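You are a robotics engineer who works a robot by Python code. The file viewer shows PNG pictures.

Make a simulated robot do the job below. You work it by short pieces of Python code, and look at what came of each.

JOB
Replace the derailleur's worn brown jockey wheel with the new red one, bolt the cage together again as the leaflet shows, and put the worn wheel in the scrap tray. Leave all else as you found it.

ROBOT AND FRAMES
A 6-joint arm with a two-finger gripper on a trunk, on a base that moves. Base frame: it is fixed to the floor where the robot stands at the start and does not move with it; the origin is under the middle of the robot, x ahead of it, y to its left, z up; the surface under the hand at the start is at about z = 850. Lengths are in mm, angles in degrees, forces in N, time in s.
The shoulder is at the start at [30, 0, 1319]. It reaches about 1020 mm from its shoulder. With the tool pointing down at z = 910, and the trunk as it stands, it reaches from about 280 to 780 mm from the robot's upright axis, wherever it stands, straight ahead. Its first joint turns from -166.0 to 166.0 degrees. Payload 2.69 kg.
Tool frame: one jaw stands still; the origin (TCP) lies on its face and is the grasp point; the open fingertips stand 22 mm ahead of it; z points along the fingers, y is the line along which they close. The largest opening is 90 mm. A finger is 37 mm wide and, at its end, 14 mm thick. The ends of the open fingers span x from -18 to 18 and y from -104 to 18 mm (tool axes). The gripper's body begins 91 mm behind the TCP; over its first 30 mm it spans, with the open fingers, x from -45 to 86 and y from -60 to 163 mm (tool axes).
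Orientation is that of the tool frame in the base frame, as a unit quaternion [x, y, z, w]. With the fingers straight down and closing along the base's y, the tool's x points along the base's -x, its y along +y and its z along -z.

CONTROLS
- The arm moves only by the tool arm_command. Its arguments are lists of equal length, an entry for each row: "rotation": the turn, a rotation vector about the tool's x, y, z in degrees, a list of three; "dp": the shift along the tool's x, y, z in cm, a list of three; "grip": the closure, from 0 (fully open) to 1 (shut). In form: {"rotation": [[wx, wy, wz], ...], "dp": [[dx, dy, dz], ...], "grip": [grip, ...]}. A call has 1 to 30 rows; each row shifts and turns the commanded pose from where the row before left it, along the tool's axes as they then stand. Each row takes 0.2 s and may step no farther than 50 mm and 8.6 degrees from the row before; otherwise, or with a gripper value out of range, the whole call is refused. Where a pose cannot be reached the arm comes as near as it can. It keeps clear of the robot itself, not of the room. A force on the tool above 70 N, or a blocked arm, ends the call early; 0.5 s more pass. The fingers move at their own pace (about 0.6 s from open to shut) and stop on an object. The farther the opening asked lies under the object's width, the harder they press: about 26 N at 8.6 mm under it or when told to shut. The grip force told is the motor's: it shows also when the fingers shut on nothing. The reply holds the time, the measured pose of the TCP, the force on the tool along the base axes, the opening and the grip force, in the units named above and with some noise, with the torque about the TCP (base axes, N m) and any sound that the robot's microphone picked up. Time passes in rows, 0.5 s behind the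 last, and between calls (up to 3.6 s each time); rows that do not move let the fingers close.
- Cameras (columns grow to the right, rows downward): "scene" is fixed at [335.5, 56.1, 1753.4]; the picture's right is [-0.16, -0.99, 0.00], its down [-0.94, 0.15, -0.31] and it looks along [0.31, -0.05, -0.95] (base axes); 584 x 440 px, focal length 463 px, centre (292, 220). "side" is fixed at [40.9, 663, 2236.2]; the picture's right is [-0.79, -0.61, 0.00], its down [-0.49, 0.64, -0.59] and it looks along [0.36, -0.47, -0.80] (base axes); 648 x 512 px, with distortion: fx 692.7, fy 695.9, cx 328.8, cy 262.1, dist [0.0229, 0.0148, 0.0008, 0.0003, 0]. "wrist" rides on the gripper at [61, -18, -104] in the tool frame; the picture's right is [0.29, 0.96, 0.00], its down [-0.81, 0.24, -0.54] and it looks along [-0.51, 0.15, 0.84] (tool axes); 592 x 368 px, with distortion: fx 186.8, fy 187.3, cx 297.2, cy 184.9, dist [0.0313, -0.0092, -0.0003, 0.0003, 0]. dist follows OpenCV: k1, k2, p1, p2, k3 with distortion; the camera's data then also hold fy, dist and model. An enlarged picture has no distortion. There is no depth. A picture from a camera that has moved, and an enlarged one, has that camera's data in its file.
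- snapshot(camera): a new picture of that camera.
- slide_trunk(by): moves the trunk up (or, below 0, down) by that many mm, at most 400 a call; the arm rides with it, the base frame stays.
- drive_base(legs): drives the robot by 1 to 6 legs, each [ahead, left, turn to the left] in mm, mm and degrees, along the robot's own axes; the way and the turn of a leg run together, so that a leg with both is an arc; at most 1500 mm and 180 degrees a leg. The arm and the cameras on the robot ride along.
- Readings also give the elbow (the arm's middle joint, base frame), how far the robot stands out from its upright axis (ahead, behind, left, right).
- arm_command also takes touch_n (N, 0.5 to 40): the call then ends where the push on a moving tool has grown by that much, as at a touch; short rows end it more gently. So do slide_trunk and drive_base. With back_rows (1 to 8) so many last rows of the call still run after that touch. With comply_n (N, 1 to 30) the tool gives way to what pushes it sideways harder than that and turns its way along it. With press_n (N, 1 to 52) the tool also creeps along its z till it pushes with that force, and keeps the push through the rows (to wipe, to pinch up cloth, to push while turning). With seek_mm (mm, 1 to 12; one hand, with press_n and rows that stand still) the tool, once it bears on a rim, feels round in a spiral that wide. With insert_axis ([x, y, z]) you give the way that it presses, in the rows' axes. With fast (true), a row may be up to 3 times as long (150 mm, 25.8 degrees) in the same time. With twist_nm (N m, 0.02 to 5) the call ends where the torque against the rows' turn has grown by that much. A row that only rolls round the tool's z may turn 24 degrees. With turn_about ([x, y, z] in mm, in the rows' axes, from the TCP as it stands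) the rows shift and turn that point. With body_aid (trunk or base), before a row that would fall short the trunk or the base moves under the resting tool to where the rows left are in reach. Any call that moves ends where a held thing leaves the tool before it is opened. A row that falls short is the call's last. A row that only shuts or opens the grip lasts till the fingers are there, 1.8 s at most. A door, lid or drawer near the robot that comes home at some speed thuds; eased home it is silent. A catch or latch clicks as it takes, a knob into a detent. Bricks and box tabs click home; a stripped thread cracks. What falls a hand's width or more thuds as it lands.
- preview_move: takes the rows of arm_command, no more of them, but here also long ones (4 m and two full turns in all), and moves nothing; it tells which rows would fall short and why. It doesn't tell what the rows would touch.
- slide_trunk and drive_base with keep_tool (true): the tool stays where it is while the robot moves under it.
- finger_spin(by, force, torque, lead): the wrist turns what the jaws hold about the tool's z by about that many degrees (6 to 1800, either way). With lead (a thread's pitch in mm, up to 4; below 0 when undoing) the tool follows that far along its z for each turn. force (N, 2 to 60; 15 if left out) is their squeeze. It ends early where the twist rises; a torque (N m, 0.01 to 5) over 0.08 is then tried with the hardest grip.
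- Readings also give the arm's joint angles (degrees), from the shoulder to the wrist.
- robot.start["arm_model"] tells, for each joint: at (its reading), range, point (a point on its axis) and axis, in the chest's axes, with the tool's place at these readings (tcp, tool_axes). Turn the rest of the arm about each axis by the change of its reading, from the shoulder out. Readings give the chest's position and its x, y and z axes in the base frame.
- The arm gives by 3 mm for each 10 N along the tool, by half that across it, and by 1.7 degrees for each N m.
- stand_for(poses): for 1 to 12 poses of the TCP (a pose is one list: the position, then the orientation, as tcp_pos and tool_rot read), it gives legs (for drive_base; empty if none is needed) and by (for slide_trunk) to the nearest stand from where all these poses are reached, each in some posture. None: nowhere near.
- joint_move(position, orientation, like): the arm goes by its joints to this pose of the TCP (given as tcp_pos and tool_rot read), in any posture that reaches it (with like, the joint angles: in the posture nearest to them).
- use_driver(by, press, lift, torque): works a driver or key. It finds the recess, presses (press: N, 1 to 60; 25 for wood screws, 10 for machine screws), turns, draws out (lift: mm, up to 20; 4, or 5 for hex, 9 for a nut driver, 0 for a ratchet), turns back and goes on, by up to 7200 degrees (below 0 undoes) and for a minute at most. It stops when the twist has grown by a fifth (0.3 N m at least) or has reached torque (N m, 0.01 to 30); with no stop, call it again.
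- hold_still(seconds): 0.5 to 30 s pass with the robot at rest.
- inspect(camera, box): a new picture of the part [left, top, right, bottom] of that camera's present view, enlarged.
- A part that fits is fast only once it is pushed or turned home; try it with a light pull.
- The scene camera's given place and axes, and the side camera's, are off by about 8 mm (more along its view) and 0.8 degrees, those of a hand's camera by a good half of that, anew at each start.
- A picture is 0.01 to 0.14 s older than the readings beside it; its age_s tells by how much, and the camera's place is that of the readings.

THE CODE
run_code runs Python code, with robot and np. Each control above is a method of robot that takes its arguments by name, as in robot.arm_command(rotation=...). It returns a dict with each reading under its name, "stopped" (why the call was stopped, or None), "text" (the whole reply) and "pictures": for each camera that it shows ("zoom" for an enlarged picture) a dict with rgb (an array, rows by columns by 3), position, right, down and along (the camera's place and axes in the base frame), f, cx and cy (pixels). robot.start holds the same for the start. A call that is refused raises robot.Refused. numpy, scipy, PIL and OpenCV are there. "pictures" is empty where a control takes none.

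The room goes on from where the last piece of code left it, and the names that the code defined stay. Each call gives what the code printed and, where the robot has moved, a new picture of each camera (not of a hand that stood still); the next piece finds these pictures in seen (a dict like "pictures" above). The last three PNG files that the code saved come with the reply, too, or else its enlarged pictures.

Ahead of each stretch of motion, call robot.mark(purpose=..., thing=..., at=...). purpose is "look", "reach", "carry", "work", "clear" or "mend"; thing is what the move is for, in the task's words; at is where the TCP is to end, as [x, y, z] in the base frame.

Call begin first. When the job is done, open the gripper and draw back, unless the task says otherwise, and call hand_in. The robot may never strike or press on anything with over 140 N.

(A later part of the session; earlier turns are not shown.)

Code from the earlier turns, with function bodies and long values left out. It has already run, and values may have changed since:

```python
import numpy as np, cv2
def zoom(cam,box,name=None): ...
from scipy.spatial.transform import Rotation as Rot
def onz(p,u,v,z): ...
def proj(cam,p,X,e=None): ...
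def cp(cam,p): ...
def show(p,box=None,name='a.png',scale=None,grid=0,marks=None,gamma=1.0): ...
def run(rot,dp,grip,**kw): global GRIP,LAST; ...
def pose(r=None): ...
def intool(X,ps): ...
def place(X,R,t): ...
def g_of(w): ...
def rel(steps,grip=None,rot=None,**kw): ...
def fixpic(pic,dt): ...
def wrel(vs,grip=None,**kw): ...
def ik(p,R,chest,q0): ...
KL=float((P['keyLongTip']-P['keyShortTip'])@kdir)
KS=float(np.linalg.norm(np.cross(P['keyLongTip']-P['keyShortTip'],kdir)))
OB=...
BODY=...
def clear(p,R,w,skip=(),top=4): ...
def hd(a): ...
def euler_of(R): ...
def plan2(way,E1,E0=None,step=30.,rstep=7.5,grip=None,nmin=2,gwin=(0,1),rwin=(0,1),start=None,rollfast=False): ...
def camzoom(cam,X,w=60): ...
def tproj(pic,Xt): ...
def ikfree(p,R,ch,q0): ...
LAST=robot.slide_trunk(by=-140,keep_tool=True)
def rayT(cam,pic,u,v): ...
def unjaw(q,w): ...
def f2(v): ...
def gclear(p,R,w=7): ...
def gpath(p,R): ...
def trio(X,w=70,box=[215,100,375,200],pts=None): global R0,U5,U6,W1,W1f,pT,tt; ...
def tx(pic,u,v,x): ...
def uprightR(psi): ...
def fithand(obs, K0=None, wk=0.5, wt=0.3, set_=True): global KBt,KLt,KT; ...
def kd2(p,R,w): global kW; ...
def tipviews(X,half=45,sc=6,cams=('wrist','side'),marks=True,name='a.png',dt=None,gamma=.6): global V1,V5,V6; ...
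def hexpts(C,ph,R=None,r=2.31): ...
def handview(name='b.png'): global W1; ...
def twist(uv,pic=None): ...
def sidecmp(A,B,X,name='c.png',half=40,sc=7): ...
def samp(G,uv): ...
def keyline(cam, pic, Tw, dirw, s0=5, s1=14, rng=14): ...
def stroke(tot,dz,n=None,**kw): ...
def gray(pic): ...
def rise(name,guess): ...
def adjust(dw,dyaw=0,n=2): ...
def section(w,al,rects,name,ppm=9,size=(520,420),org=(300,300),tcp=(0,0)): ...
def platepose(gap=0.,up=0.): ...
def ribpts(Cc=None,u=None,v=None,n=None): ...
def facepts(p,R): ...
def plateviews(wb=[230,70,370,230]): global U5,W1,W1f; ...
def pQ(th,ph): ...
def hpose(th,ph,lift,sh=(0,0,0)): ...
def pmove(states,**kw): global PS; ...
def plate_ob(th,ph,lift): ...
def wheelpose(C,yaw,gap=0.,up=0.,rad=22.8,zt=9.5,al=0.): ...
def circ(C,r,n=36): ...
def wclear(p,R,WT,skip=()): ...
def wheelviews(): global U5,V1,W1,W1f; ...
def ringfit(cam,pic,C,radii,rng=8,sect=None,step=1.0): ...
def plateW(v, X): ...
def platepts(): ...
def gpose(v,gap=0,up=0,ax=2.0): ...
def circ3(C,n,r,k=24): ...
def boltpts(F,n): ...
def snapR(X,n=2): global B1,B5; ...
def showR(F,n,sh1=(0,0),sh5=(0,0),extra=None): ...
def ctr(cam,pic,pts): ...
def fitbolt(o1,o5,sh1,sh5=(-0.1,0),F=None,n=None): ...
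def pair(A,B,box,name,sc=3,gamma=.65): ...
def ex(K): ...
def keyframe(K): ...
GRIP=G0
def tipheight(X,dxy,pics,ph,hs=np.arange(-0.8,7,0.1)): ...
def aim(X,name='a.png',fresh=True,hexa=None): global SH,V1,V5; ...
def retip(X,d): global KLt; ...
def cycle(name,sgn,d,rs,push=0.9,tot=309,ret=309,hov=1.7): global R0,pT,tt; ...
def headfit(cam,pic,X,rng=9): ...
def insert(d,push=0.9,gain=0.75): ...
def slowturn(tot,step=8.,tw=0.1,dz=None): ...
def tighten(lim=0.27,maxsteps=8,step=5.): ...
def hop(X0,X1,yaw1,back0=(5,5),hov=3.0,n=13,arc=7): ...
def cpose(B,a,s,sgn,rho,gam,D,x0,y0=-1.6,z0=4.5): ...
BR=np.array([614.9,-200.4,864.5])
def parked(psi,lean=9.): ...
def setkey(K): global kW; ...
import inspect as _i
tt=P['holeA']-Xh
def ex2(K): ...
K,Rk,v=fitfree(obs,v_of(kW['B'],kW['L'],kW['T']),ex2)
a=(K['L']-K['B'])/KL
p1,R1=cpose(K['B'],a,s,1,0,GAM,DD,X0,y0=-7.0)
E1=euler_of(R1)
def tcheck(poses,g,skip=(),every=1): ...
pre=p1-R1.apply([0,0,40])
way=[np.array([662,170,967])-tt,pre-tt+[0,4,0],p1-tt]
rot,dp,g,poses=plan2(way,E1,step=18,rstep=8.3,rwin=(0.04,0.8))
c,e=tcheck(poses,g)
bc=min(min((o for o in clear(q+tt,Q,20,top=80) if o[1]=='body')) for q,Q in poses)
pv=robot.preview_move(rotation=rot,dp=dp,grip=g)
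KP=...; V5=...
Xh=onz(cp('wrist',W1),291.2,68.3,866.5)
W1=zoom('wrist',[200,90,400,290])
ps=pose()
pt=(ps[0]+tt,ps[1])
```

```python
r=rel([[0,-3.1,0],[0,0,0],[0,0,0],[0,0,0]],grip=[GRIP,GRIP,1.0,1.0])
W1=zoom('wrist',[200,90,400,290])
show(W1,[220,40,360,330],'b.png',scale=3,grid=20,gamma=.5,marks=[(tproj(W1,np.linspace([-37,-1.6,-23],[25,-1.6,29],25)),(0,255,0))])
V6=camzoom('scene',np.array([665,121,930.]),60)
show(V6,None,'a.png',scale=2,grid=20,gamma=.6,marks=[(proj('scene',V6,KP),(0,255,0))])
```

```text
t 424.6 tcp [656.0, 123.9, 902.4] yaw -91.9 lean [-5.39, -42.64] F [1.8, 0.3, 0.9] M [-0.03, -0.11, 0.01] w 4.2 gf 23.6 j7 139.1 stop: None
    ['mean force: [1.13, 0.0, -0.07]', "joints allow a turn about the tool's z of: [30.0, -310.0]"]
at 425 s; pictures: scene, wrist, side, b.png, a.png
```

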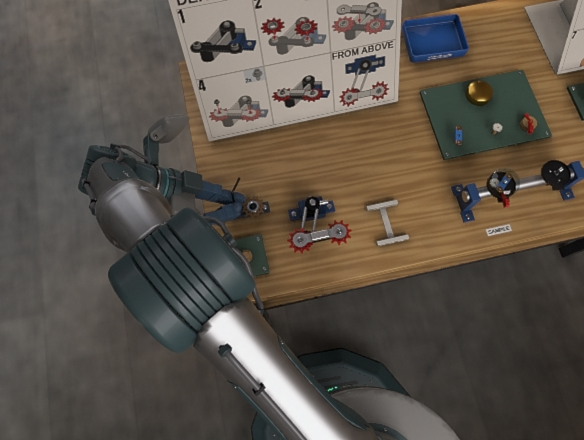

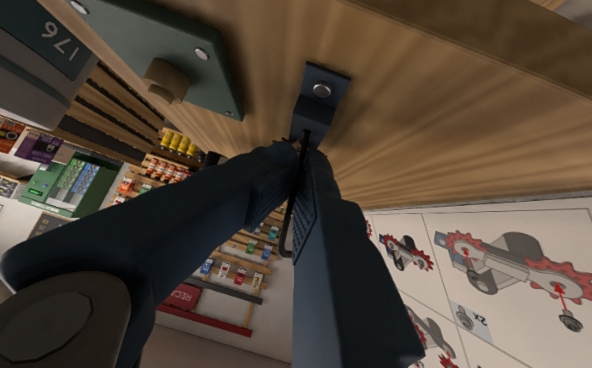

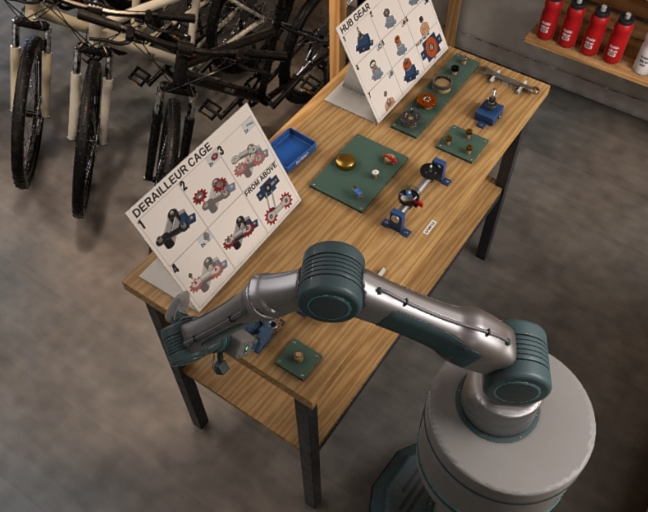

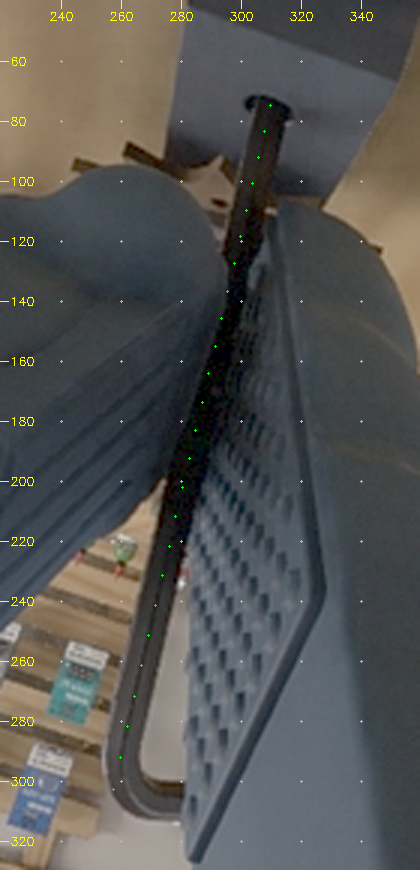

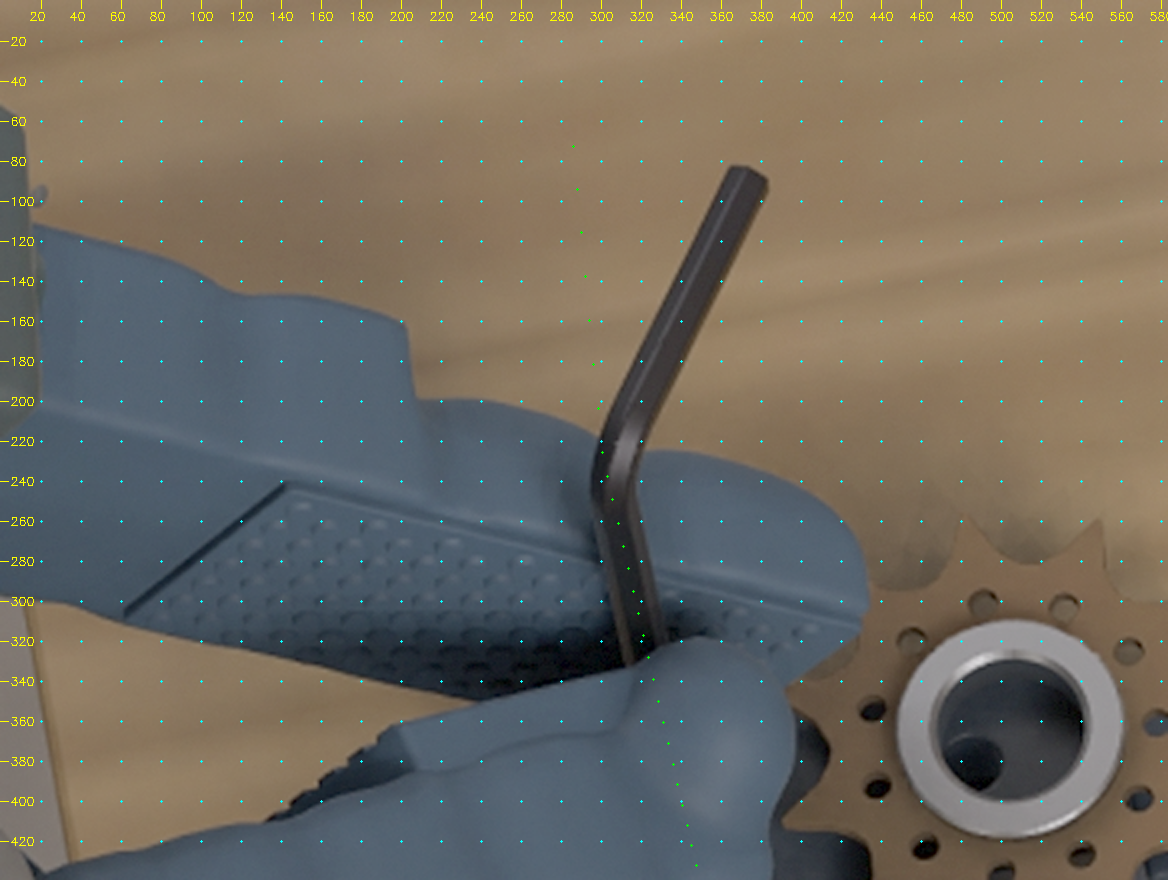

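```python
ps=(np.mean([pose()[0] for _ in range(6)],axis=0)+tt,pose()[1]);print(ps[0],euler_of(ps[1]))
at=np.array([np.sin(np.radians(50)),0,np.cos(np.radians(50))]);mt=np.array([-at[2],0,at[0]])
CB=np.array([-37.3,-1.4,-23.]);st=np.array([0,1.,0])*np.cos(np.radians(30))+mt*0.5
CK=dict(B=CB,L=CB+at*KL,T=CB+st*KS)
for n in CK: print(n,(ps[0]+ps[1].apply(CK[n])).round(1),proj('scene',V6,ps[0]+ps[1].apply(CK[n])).round(0),tproj(W1,CK[n]).round(0))
CP=np.vstack([np.linspace(CK['L'],CK['B'],32),np.linspace(CK['B'],CK['T'],12)])
def cclear(p,R,skip=('key',),top=1):
    Q=p+R.apply(CP);return sorted((round(float(f(Q).min())-2.0,1),n) for n,f in OB.items() if n not in skip)[:top]
def laypose(B,head,roll,pitch=0.):
    # key frame in the world: long arm along head, short arm dipping by roll, long tip dipping by pitch
    aw=hd(head)*np.cos(np.radians(pitch))-np.array([0,0,1.])*np.sin(np.radians(pitch));s0=hd(head-90);dn=np.cross(aw,s0);dn*=-np.sign(dn[2])
    sw=s0*np.cos(np.radians(roll))+dn*np.sin(np.radians(roll))
    R=Rot.from_matrix(np.column_stack([aw,sw,np.cross(aw,sw)])@np.column_stack([at,st,np.cross(at,st)]).T)
    return place(B,R,CB),R
ch=np.array(LAST['chest position'])
for pitch in (0,-8,8):
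 for roll in (0,10,15,20,25,30):
  for h in np.arange(0,30,0.5):
    p2,R2=laypose(np.array([616.5,-194,864.5+h]),175,roll,pitch)
    c1=min(clear(p2,R2,4,skip=('key',),top=1)[0],clear(p2,R2,11,skip=('key',),top=1)[0]);c2=cclear(p2,R2)[0]
    if c1[0]>=2 and c2[0]>=0.5: break
  q2,e2=ik(p2-tt,R2,ch,np.array([16,50,88,-8,82,-8.]))
  print(pitch,roll,h,p2.round(0),euler_of(R2).round(0),c1,c2,'z B,L,T',[(p2+R2.apply(CK[n]))[2].round(0) for n in 'BLT'],round(e2,1),q2.round(0))
```

```text
[655.5 126.1 902.6] [-91.9  -6.2 -48.1]
B [658.5 118.2 945.6] [300. 230.] [258. 303.]
L [648.7 121.6 853.9] [347. 434.] [316.  47.]
T [686.8 100.5 941.9] [375.  87.] [327. 307.]
0 0 15.0 [ 573. -192.  886.] [-5. 30. 40.] (2.4, 'mov', 'bench') (14.9, 'rail far') z B,L,T [np.float64(880.0), np.float64(880.0), np.float64(880.0)] 0.0 [ 24.  54.  84.   9.  91. -34.]
0 10 11.0 [ 573. -191.  882.] [-5. 20. 40.] (2.2, 'mov', 'bench') (5.1, 'rail far') z B,L,T [np.float64(876.0), np.float64(876.0), np.float64(870.0)] 0.0 [ 22.  52.  86.   4.  86. -26.]
0 15 9.5 [ 573. -191.  881.] [-5. 15. 40.] (2.2, 'fix', 'cross') (0.7, 'rail far') z B,L,T [np.float64(874.0), np.float64(874.0), np.float64(865.0)] 0.0 [ 20.  51.  87.   1.  84. -22.]
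0 20 12.5 [ 573. -190.  884.] [-5. 10. 40.] (4.7, 'fix', 'cross') (0.9, 'rail far') z B,L,T [np.float64(877.0), np.float64(877.0), np.float64(866.0)] 0.0 [ 19.  50.  88.  -1.  83. -17.]
0 25 15.0 [ 573. -189.  886.] [-5.  5. 40.] (7.0, 'fix', 'cross') (0.7, 'rail far') z B,L,T [np.float64(880.0), np.float64(880.0), np.float64(865.0)] 0.0 [ 18.  49.  89.  -4.  82. -12.]
0 30 17.5 [ 573. -189.  888.] [-5.  0. 40.] (9.2, 'fix', 'cross') (0.6, 'rail far') z B,L,T [np.float64(882.0), np.float64(882.0), np.float64(865.0)] 0.0 [16. 48. 90. -7. 82. -7.]
-8 0 9.5 [ 574. -192.  886.] [-10.  30.  49.] (2.3, 'mov', 'bench') (9.4, 'rail far') z B,L,T [np.float64(874.0), np.float64(887.0), np.float64(874.0)] 0.0 [ 24.  58.  78.   7.  99. -31.]
-8 10 6.5 [ 575. -191.  883.] [-8. 20. 49.] (2.7, 'mov', 'bench') (0.6, 'rail far') z B,L,T [np.float64(871.0), np.float64(884.0), np.float64(865.0)] 0.0 [ 21.  56.  80.   3.  95. -23.]
-8 15 9.5 [ 575. -191.  886.] [-7. 15. 48.] (7.4, 'mov', 'bench') (0.8, 'rail far') z B,L,T [np.float64(874.0), np.float64(887.0), np.float64(865.0)] 0.0 [ 20.  55.  81.   0.  94. -19.]
-8 20 12.0 [ 575. -190.  889.] [-6. 10. 48.] (10.4, 'fix', 'cross') (0.5, 'rail far') z B,L,T [np.float64(876.0), np.float64(889.0), np.float64(865.0)] 0.0 [ 18.  54.  82.  -2.  93. -16.]
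-8 25 15.0 [ 575. -189.  892.] [-6.  5. 48.] (13.0, 'fix', 'cross') (0.8, 'rail far') z B,L,T [np.float64(880.0), np.float64(892.0), np.float64(865.0)] 0.0 [ 17.  53.  83.  -5.  92. -11.]
-8 30 17.5 [ 575. -189.  894.] [-5. -0. 48.] (15.4, 'fix', 'cross') (0.8, 'rail far') z B,L,T [np.float64(882.0), np.float64(895.0), np.float64(865.0)] 0.0 [16. 53. 84. -8. 91. -7.]
8 0 20.0 [ 573. -192.  885.] [-0. 30. 31.] (2.3, 'mov', 'bench') (8.7, 'rail near') z B,L,T [np.float64(884.0), np.float64(872.0), np.float64(884.0)] 0.0 [ 25.  49.  89.  10.  82. -38.]
8 10 16.0 [ 573. -191.  881.] [-2. 20. 31.] (2.3, 'mov', 'bench') (4.7, 'rail near') z B,L,T [np.float64(880.0), np.float64(868.0), np.float64(875.0)] 0.0 [ 23.  47.  92.   5.  77. -29.]
8 15 15.5 [ 573. -190.  880.] [-3. 15. 32.] (2.2, 'fix', 'cross') (4.2, 'rail near') z B,L,T [np.float64(880.0), np.float64(867.0), np.float64(871.0)] 0.0 [ 21.  46.  93.   3.  75. -24.]
8 20 15.0 [ 573. -190.  880.] [-4. 10. 32.] (2.1, 'fix', 'bench') (3.7, 'rail near') z B,L,T [np.float64(880.0), np.float64(867.0), np.float64(868.0)] 0.0 [ 20.  46.  94.  -0.  74. -19.]
8 25 15.5 [ 573. -189.  880.] [-4.  5. 32.] (2.0, 'fix', 'cross') (1.9, 'rail far') z B,L,T [np.float64(880.0), np.float64(867.0), np.float64(866.0)] 0.0 [ 18.  45.  95.  -3.  72. -13.]
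8 30 16.5 [ 573. -189.  881.] [-5. -0. 32.] (2.1, 'fix', 'cross') (0.8, 'rail far') z B,L,T [np.float64(881.0), np.float64(868.0), np.float64(864.0)] 0.0 [17. 44. 96. -6. 72. -8.]
at 425 s; pictures: none, as the robot has not moved
```

```python
C=np.array([578,-175,862.])
V6=camzoom('scene',C,70)
RK=np.vstack([np.linspace([522.9,-192.7,864.5],BR,20),np.linspace(BR,[617.7,-167.2,864.5],8)])
show(V6,None,'a.png',scale=2,grid=20,gamma=.8,marks=[(proj('scene',V6,RK),(0,255,0))])
s0=robot.start['pictures']['scene'];u,v=proj('scene',s0,C)
show(s0,[u-35,v-30,u+35,v+30],'b.png',scale=12)
s0=robot.start['pictures']['side'];u,v=proj('side',s0,C)
show(s0,[u-35,v-30,u+35,v+30],'c.png',scale=12)
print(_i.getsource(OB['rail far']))
```

```text
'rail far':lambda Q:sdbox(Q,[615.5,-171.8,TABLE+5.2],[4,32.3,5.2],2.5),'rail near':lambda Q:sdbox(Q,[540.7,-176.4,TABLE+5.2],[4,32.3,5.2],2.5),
at 425 s; pictures: a.png, b.png, c.png
```

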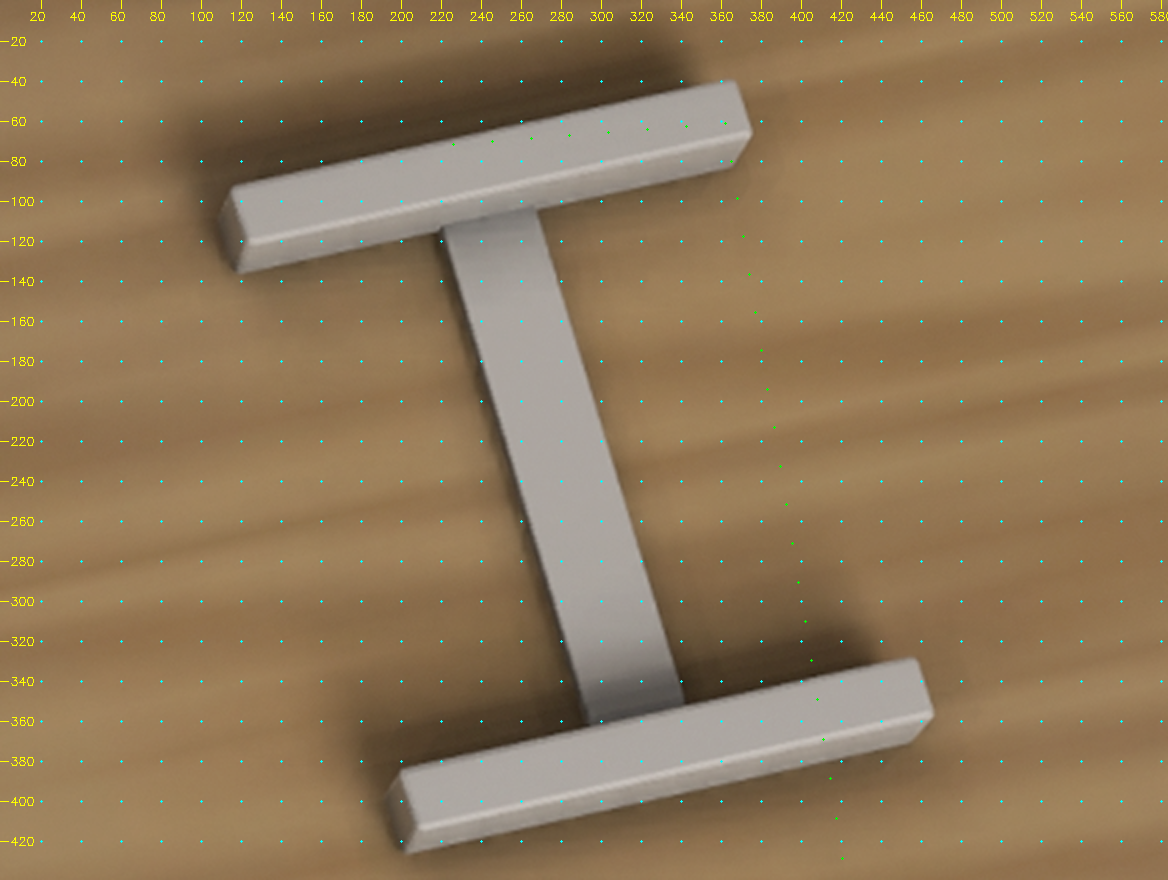

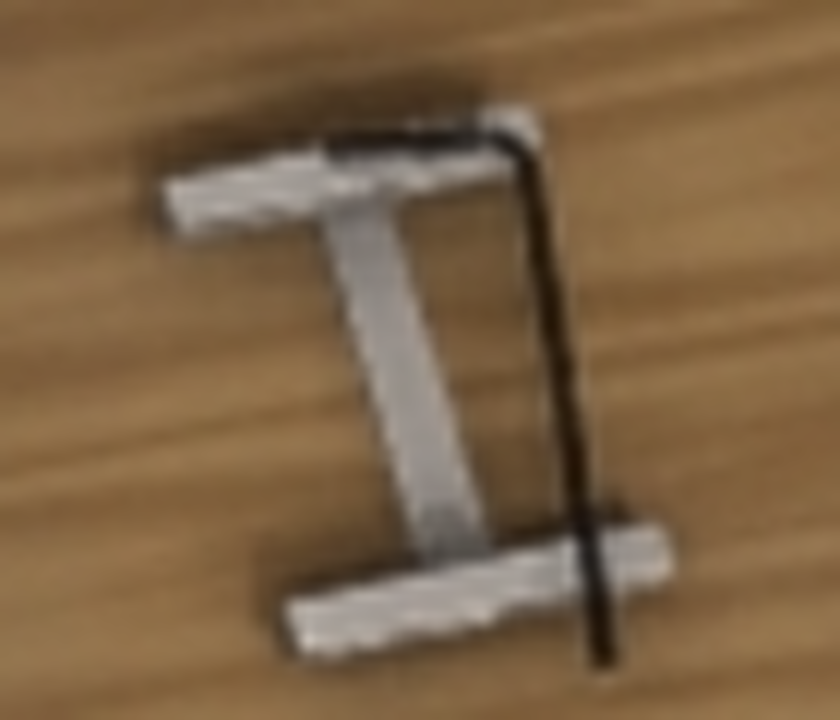

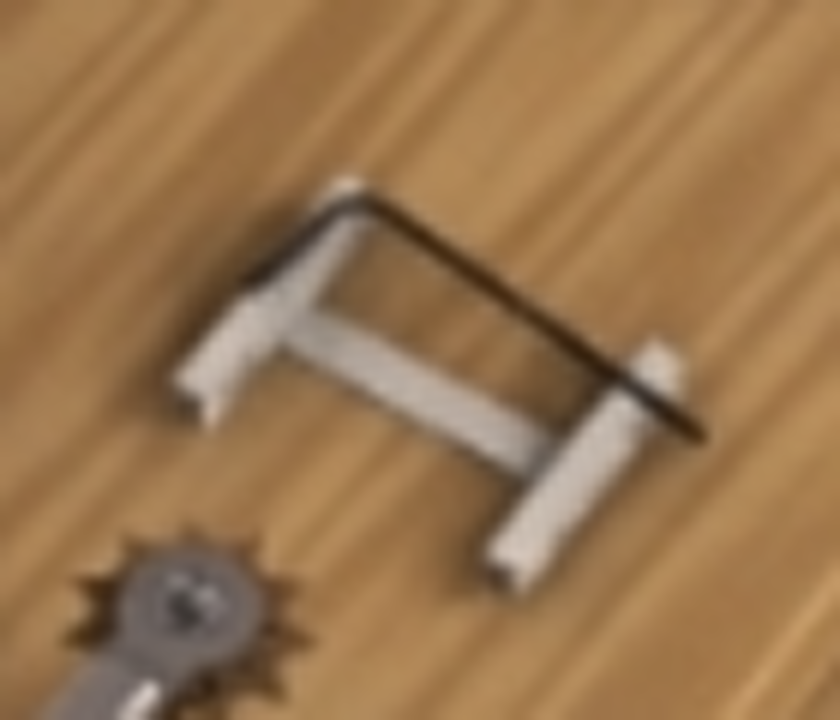

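```python
c6=cp('scene',V6)
print([onz(c6,*uv,862.5).round(1) for uv in [(119,107),(371,53),(205,399),(461,343)]])
BT_=np.array([616.3,-195.5,864.5+10.0]);p2,R2=laypose(BT_,180,12,-3);E2=euler_of(R2);print(p2,E2,clear(p2,R2,11,skip=('key',),top=3),cclear(p2,R2,top=3))
p,R=pose();up=-R.apply(at)
for zt,rw in ((1010,(0.1,0.85)),(1000,(0.1,0.85))):
    way=[p+up*14,p+up*32,np.array([648,85,zt-18])-tt,np.array([605,-70,zt])-tt,p2+[2,-2,55]-tt,p2+[0,0,14]-tt]
    rot,dp,g,poses=plan2(way,E2,step=26,rstep=8.0,rwin=rw)
    tcheck(poses,g,skip=('key',))
    print([cclear(q+tt,Q)[0] for q,Q in poses])
    print([clear(q+tt,Q,4,skip=('key',),top=1)[0] for q,Q in poses])
    print(np.round(np.linalg.norm(dp,axis=1)*10,1))
```

```text
[array([ 613.8, -140.1,  862.5]), array([ 617.3, -203.6,  862.5]), array([ 538.8, -144.6,  862.5]), array([ 542.2, -207.6,  862.5])]
[ 573.3 -196.1  883.2] [-1.  18.  43.2] [(3.7, 'mov', 'bench'), (6.3, 'fix', 'bench'), (7.1, 'fix', 'cross')] [(2.9, 'rail far'), (12.5, 'cross'), (13.3, 'bench')]
rows 29 clear (18.3, 'fix', 'worn', 0) ik err 0.0 end q [ 20.   51.9  84.   -0.5  90.4 -26. ] min|j6| 40.0 max dq [ 5.4  5.   5.1 10.   7.  17.8]
[(-5.4, 'holder'), (5.4, 'holder'), (15.5, 'worn'), (26.2, 'worn'), (39.5, 'worn'), (52.0, 'worn'), (62.8, 'worn'), (69.1, 'worn'), (73.5, 'worn'), (79.2, 'worn'), (70.4, 'wheelL'), (62.2, 'wheelL'), (57.6, 'wheelL'), (57.1, 'plate'), (54.3, 'plate'), (54.7, 'plate'), (55.9, 'headR'), (55.9, 'headR'), (61.7, 'headR'), (69.5, 'wheelR'), (79.6, 'wheelR'), (91.4, 'wheelR'), (82.1, 'rail far'), (70.7, 'rail far'), (60.8, 'rail far'), (50.8, 'rail far'), (39.1, 'rail far'), (27.4, 'rail far'), (16.9, 'rail far')]
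[(18.3, 'fix', 'worn'), (27.8, 'fix', 'worn'), (38.9, 'fix', 'worn'), (47.9, 'body', 'leaflet'), (61.1, 'body', 'leaflet'), (74.1, 'body', 'leaflet'), (87.5, 'fix', 'worn'), (93.5, 'fix', 'worn'), (90.7, 'mov', 'wheelL'), (85.3, 'mov', 'wheelL'), (81.9, 'mov', 'headL'), (78.9, 'mov', 'headL'), (77.9, 'mov', 'plate'), (77.4, 'fix', 'plate'), (75.0, 'fix', 'plate'), (73.5, 'fix', 'plate'), (71.7, 'fix', 'headR'), (71.2, 'fix', 'headR'), (72.1, 'fix', 'headR'), (71.3, 'fix', 'wheelR'), (73.3, 'fix', 'wheelR'), (77.3, 'fix', 'wheelR'), (79.1, 'mov', 'rail far'), (69.7, 'mov', 'rail far'), (60.4, 'fix', 'rail near'), (51.2, 'fix', 'rail near'), (41.2, 'fix', 'rail near'), (30.3, 'fix', 'cross'), (20.0, 'fix', 'cross')]
[ 9.4 10.8 11.9 13.  15.9 17.5 16.8 13.7 14.5 16.7 18.6 20.  20.8 20.9 20.5 19.3 18.4 20.7 22.2 22.2 21.  18.9 16.  13.  10.5 10.1 11.7 11.7 10.5]
rows 29 clear (18.1, 'fix', 'worn', 0) ik err 0.0 end q [ 20.   51.9  84.   -0.5  90.4 -26. ] min|j6| 39.0 max dq [ 5.3  5.   5.4 10.4  7.  18.1]
[(-5.6, 'holder'), (4.9, 'holder'), (14.9, 'worn'), (24.4, 'worn'), (36.2, 'worn'), (46.6, 'worn'), (55.4, 'worn'), (60.1, 'worn'), (64.6, 'worn'), (71.1, 'worn'), (62.0, 'wheelL'), (53.3, 'wheelL'), (48.3, 'wheelL'), (48.3, 'wheelL'), (45.2, 'plate'), (44.9, 'plate'), (46.0, 'headR'), (46.6, 'headR'), (54.8, 'headR'), (63.7, 'wheelR'), (76.1, 'wheelR'), (89.7, 'wheelR'), (78.8, 'rail far'), (68.6, 'rail far'), (59.8, 'rail far'), (50.3, 'rail far'), (38.8, 'rail far'), (27.3, 'rail far'), (16.9, 'rail far')]
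[(18.1, 'fix', 'worn'), (27.3, 'fix', 'worn'), (38.1, 'fix', 'worn'), (47.3, 'body', 'leaflet'), (60.2, 'body', 'leaflet'), (71.2, 'fix', 'worn'), (80.2, 'fix', 'worn'), (84.5, 'fix', 'worn'), (80.9, 'mov', 'wheelL'), (75.2, 'mov', 'wheelL'), (72.1, 'mov', 'wheelL'), (70.0, 'mov', 'headL'), (68.6, 'mov', 'plate'), (67.9, 'mov', 'plate'), (66.2, 'fix', 'plate'), (64.3, 'fix', 'plate'), (62.3, 'fix', 'headR'), (62.6, 'fix', 'headR'), (64.8, 'fix', 'wheelR'), (65.9, 'fix', 'wheelR'), (69.8, 'fix', 'wheelR'), (75.5, 'fix', 'wheelR'), (76.1, 'mov', 'rail far'), (67.9, 'mov', 'rail far'), (59.5, 'fix', 'rail near'), (50.8, 'fix', 'rail near'), (41.0, 'fix', 'rail near'), (30.2, 'fix', 'cross'), (20.0, 'fix', 'cross')]
[ 9.1 10.6 11.6 12.1 15.1 16.9 16.2 13.7 15.1 16.8 18.2 19.3 19.9 20.  19.6 18.7 18.3 20.7 22.  21.9 20.5 18.1 15.1 12.   9.4  9.5 11.5 11.6 10.4]
at 425 s; pictures: none, as the robot has not moved
```

```python
robot.mark(purpose='carry',thing='hex key back to its rack',at=(p2-tt).tolist())
r=run(rot,dp,g)
def keyviews():
    global W1,V5,V6
    ps=pose();KP=ps[0]+tt+ps[1].apply(CP)
    W1=zoom('wrist',[190,80,410,300])
    rails=np.vstack([np.linspace([613.8,-140.1,862.5],[617.3,-203.6,862.5],12),np.linspace([538.8,-144.6,862.5],[542.2,-207.6,862.5],12)])
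    show(W1,[120,0,480,368],'b.png',scale=3,grid=20,gamma=.6,marks=[(tproj(W1,CP),(0,255,0)),(proj('wrist',fixpic(W1,tt),rails),(255,0,0))])
    V5=camzoom('side',np.array([580,-185,875.]),80)
    show(V5,None,'a.png',scale=2,grid=20,gamma=.7,marks=[(proj('side',V5,KP),(0,255,0)),(proj('side',V5,rails),(255,0,0))])
    print({n:(ps[0]+tt+ps[1].apply(CK[n])).round(1) for n in CK},euler_of(ps[1]))
keyviews()
```

```text
t 431.6 tcp [572.7, -198.9, 898.5] yaw -0.6 lean [-39.19, 13.36] F [0.3, 0.9, 0.4] M [0.03, 0.03, -0.02] w 4.2 gf 23.4 j7 -26.0 stop: None
    ["joints allow a turn about the tool's z of: [190.0, -140.0]"]
{'B': array([ 617. , -195.4,  889.1]), 'L': array([ 524.9, -196. ,  894.3]), 'T': array([ 616.4, -162.5,  882.2])} [-0.7 18.1 43.4]
at 432 s; pictures: scene, wrist, side, b.png, a.png
```

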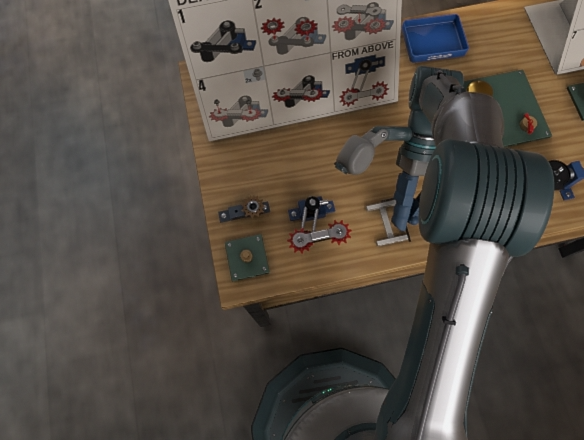

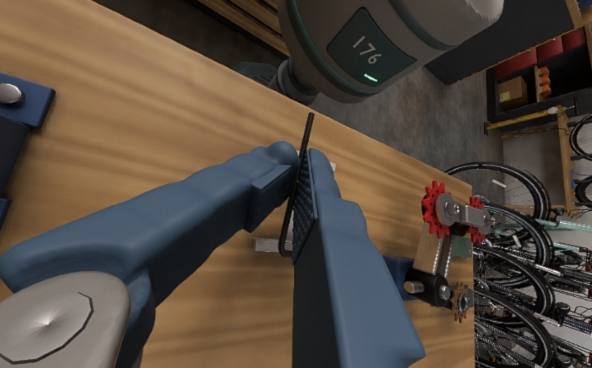

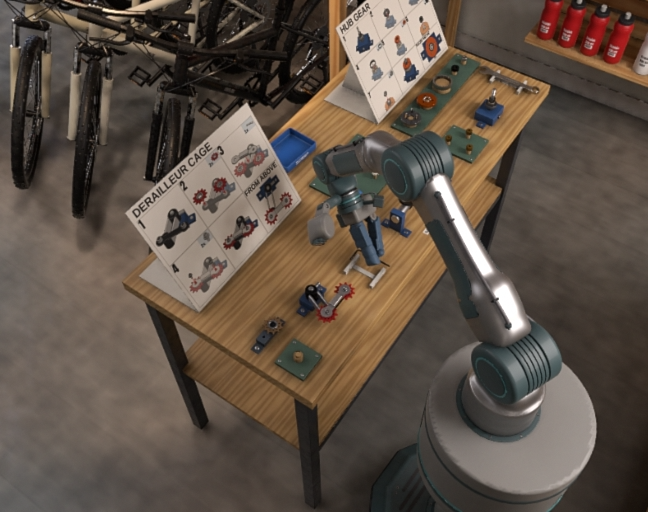

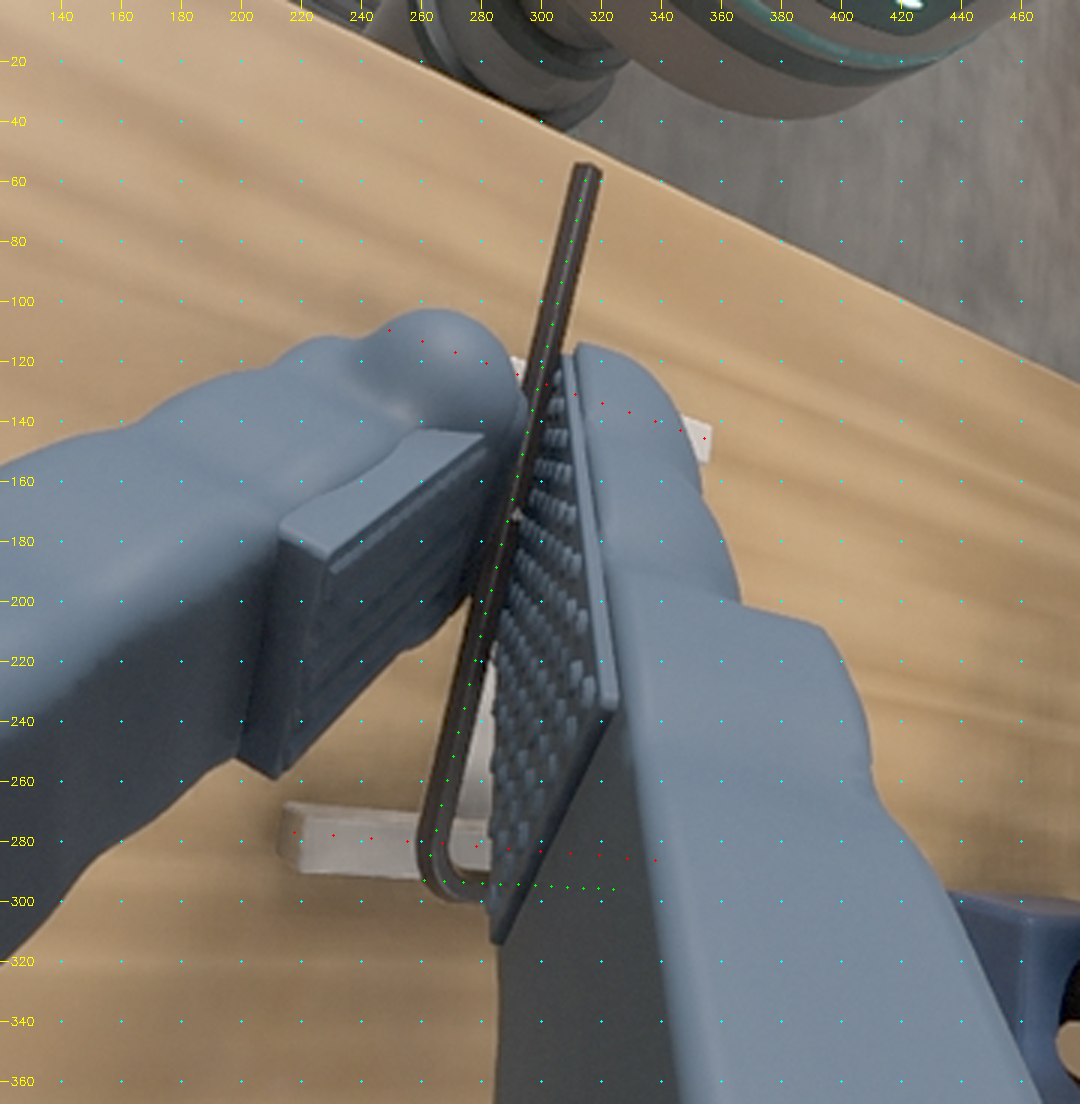

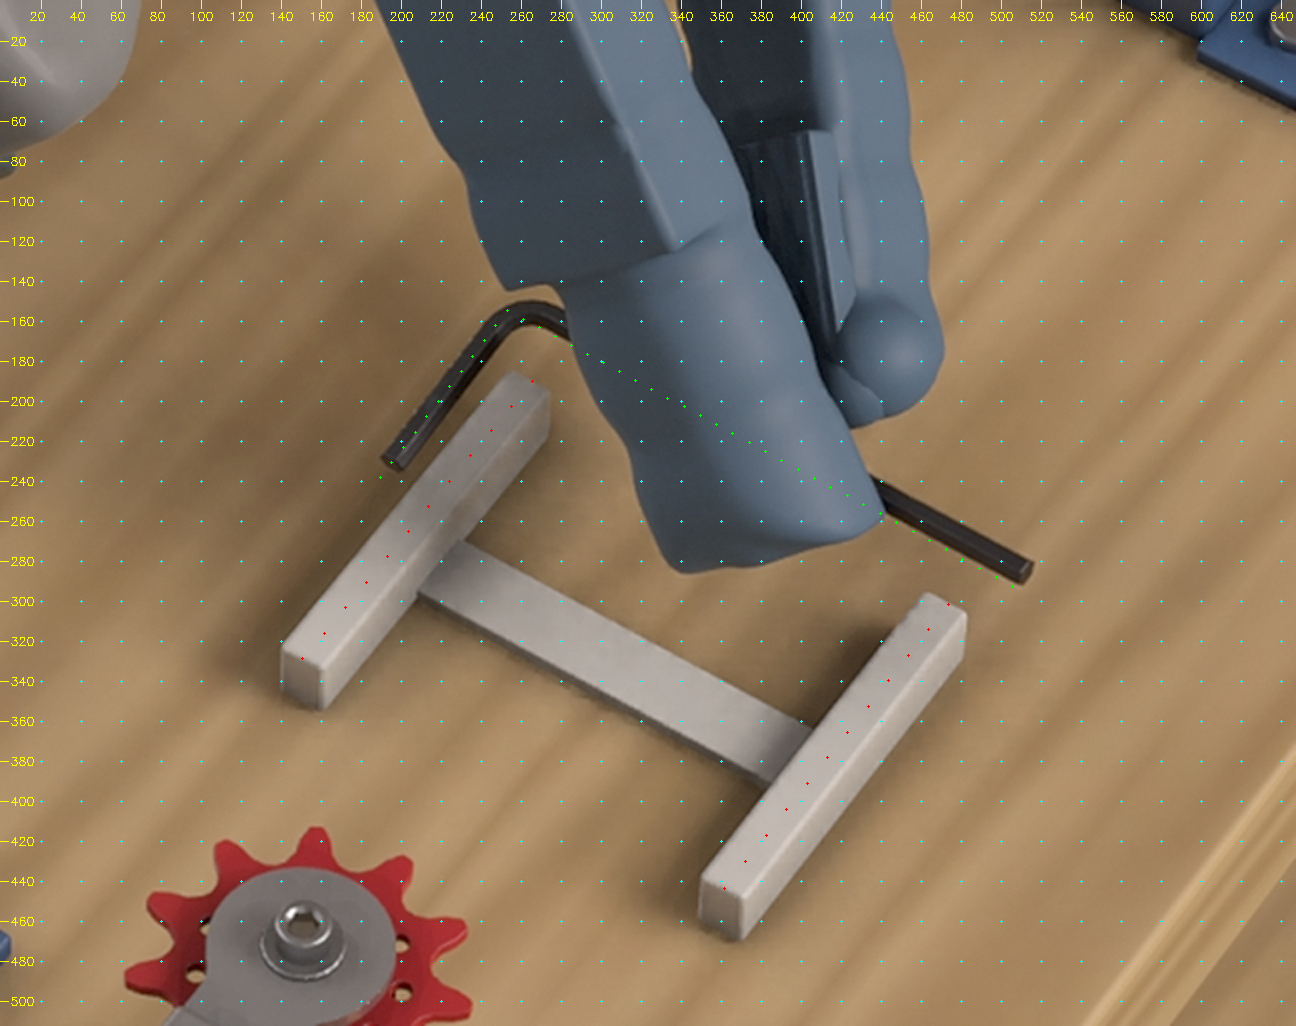

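```python
p,R=pose()
robot.mark(purpose='carry',thing='hex key onto its rack',at=(p+[0,4,-15.3]).tolist())
r=wrel([[0,2.0,-5],[0,1.5,-5],[0,0.5,-3.3],[0,0,-2]],touch_n=3)
keyviews()
```

```text
t 432.9 tcp [573.4, -195.6, 881.9] yaw -0.8 lean [-39.17, 13.5] F [0.3, -0.2, 0.4] M [0.0, -0.02, 0.01] w 4.2 gf 23.2 j7 -25.9 stop: None
    ["joints allow a turn about the tool's z of: [190.0, -140.0]"]
{'B': array([ 615.7, -192.6,  874.6]), 'L': array([ 523.6, -193. ,  879.9]), 'T': array([ 615.2, -159.7,  867.7])} [-0.8 18.1 43.5]
at 433 s; pictures: scene, wrist, side, b.png, a.png
```

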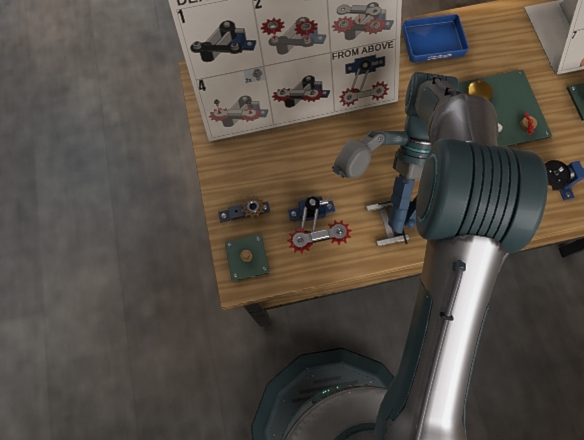

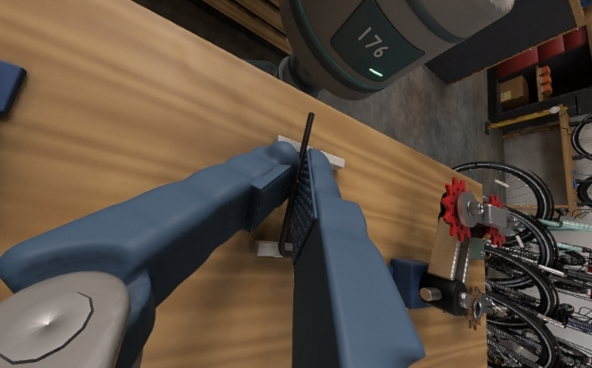

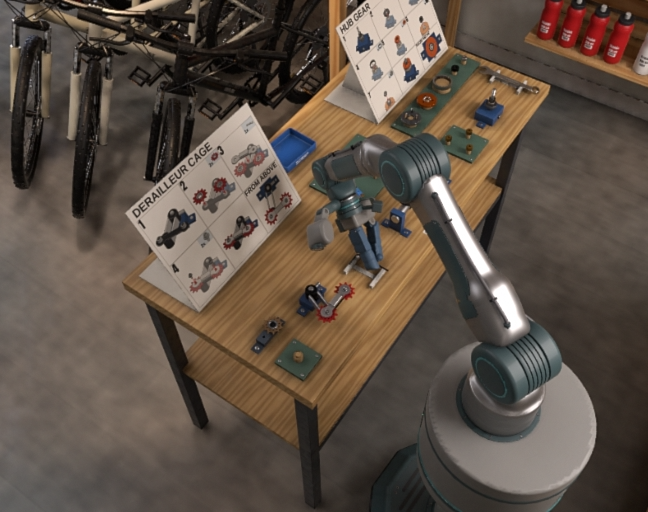

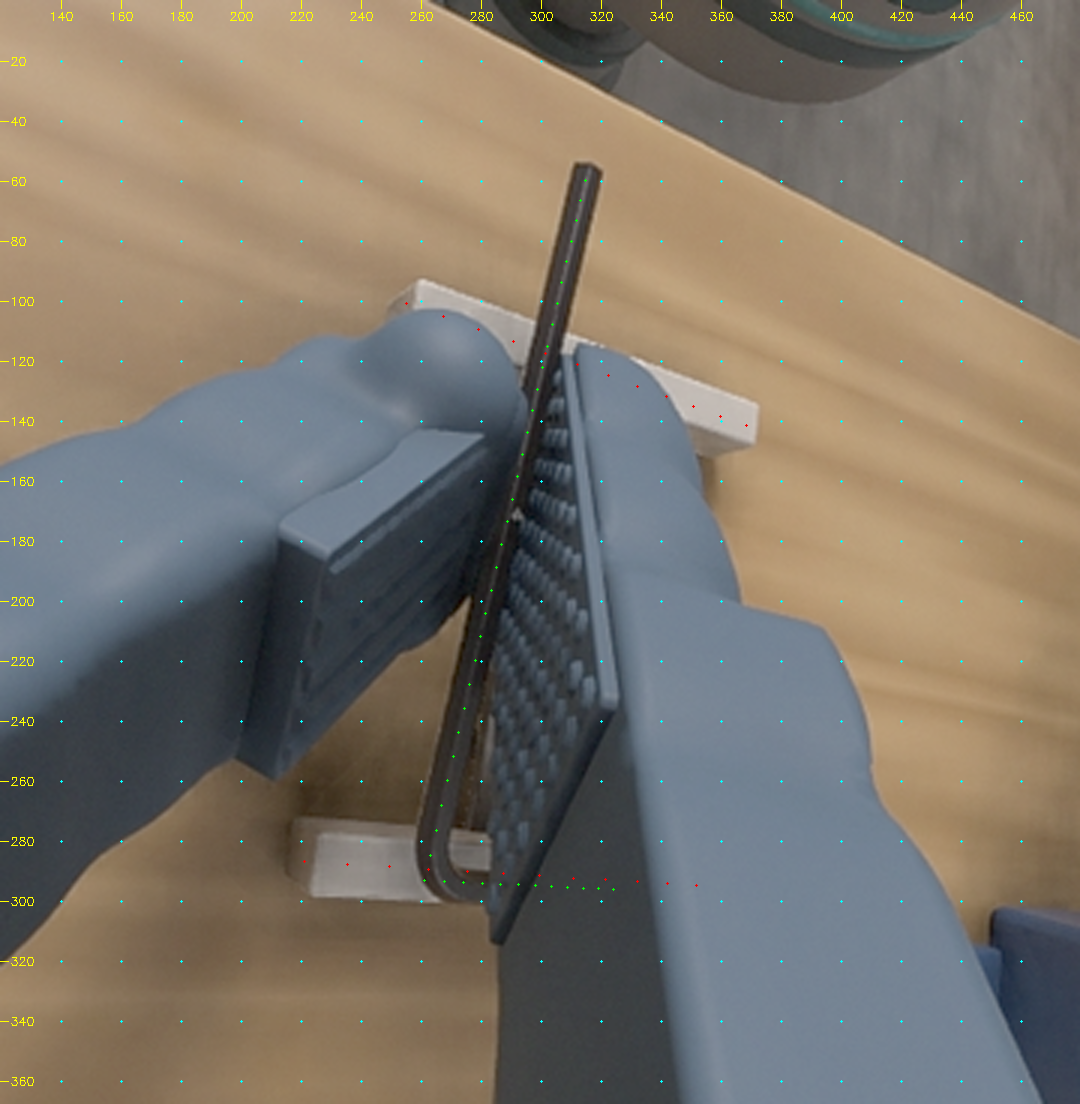

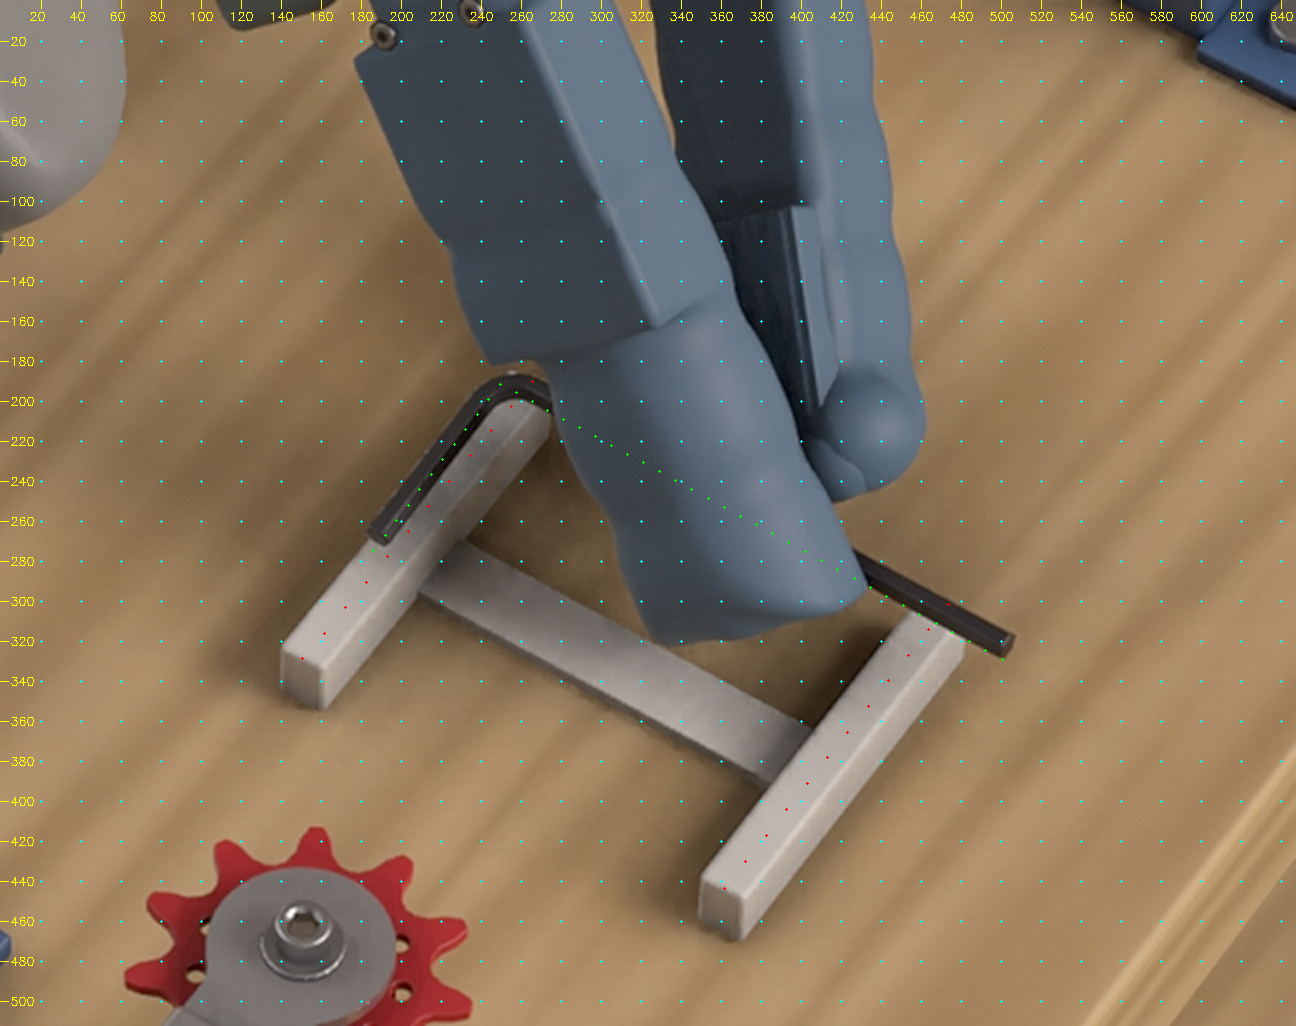

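```python
p,R=pose()
robot.mark(purpose='clear',thing='hex key on its rack',at=p.tolist())
r=rel([[0,0,0]],grip=g_of(12))
keyviews()
```

```text
t 433.6 tcp [572.7, -193.3, 882.9] yaw -0.7 lean [-39.19, 13.46] F [0.5, -0.5, 1.2] M [0.0, 0.02, 0.0] w 11.7 gf 0.0 j7 -25.8 stop: None
    ['mean force: [-0.1, -0.12, -0.09]', "joints allow a turn about the tool's z of: [190.0, -140.0]"]
{'B': array([ 615.9, -192. ,  875. ]), 'L': array([ 523.8, -192.4,  880.4]), 'T': array([ 615.4, -159.1,  868.2])} [-0.8 18.2 43.5]
at 434 s; pictures: scene, wrist, side, b.png, a.png
```

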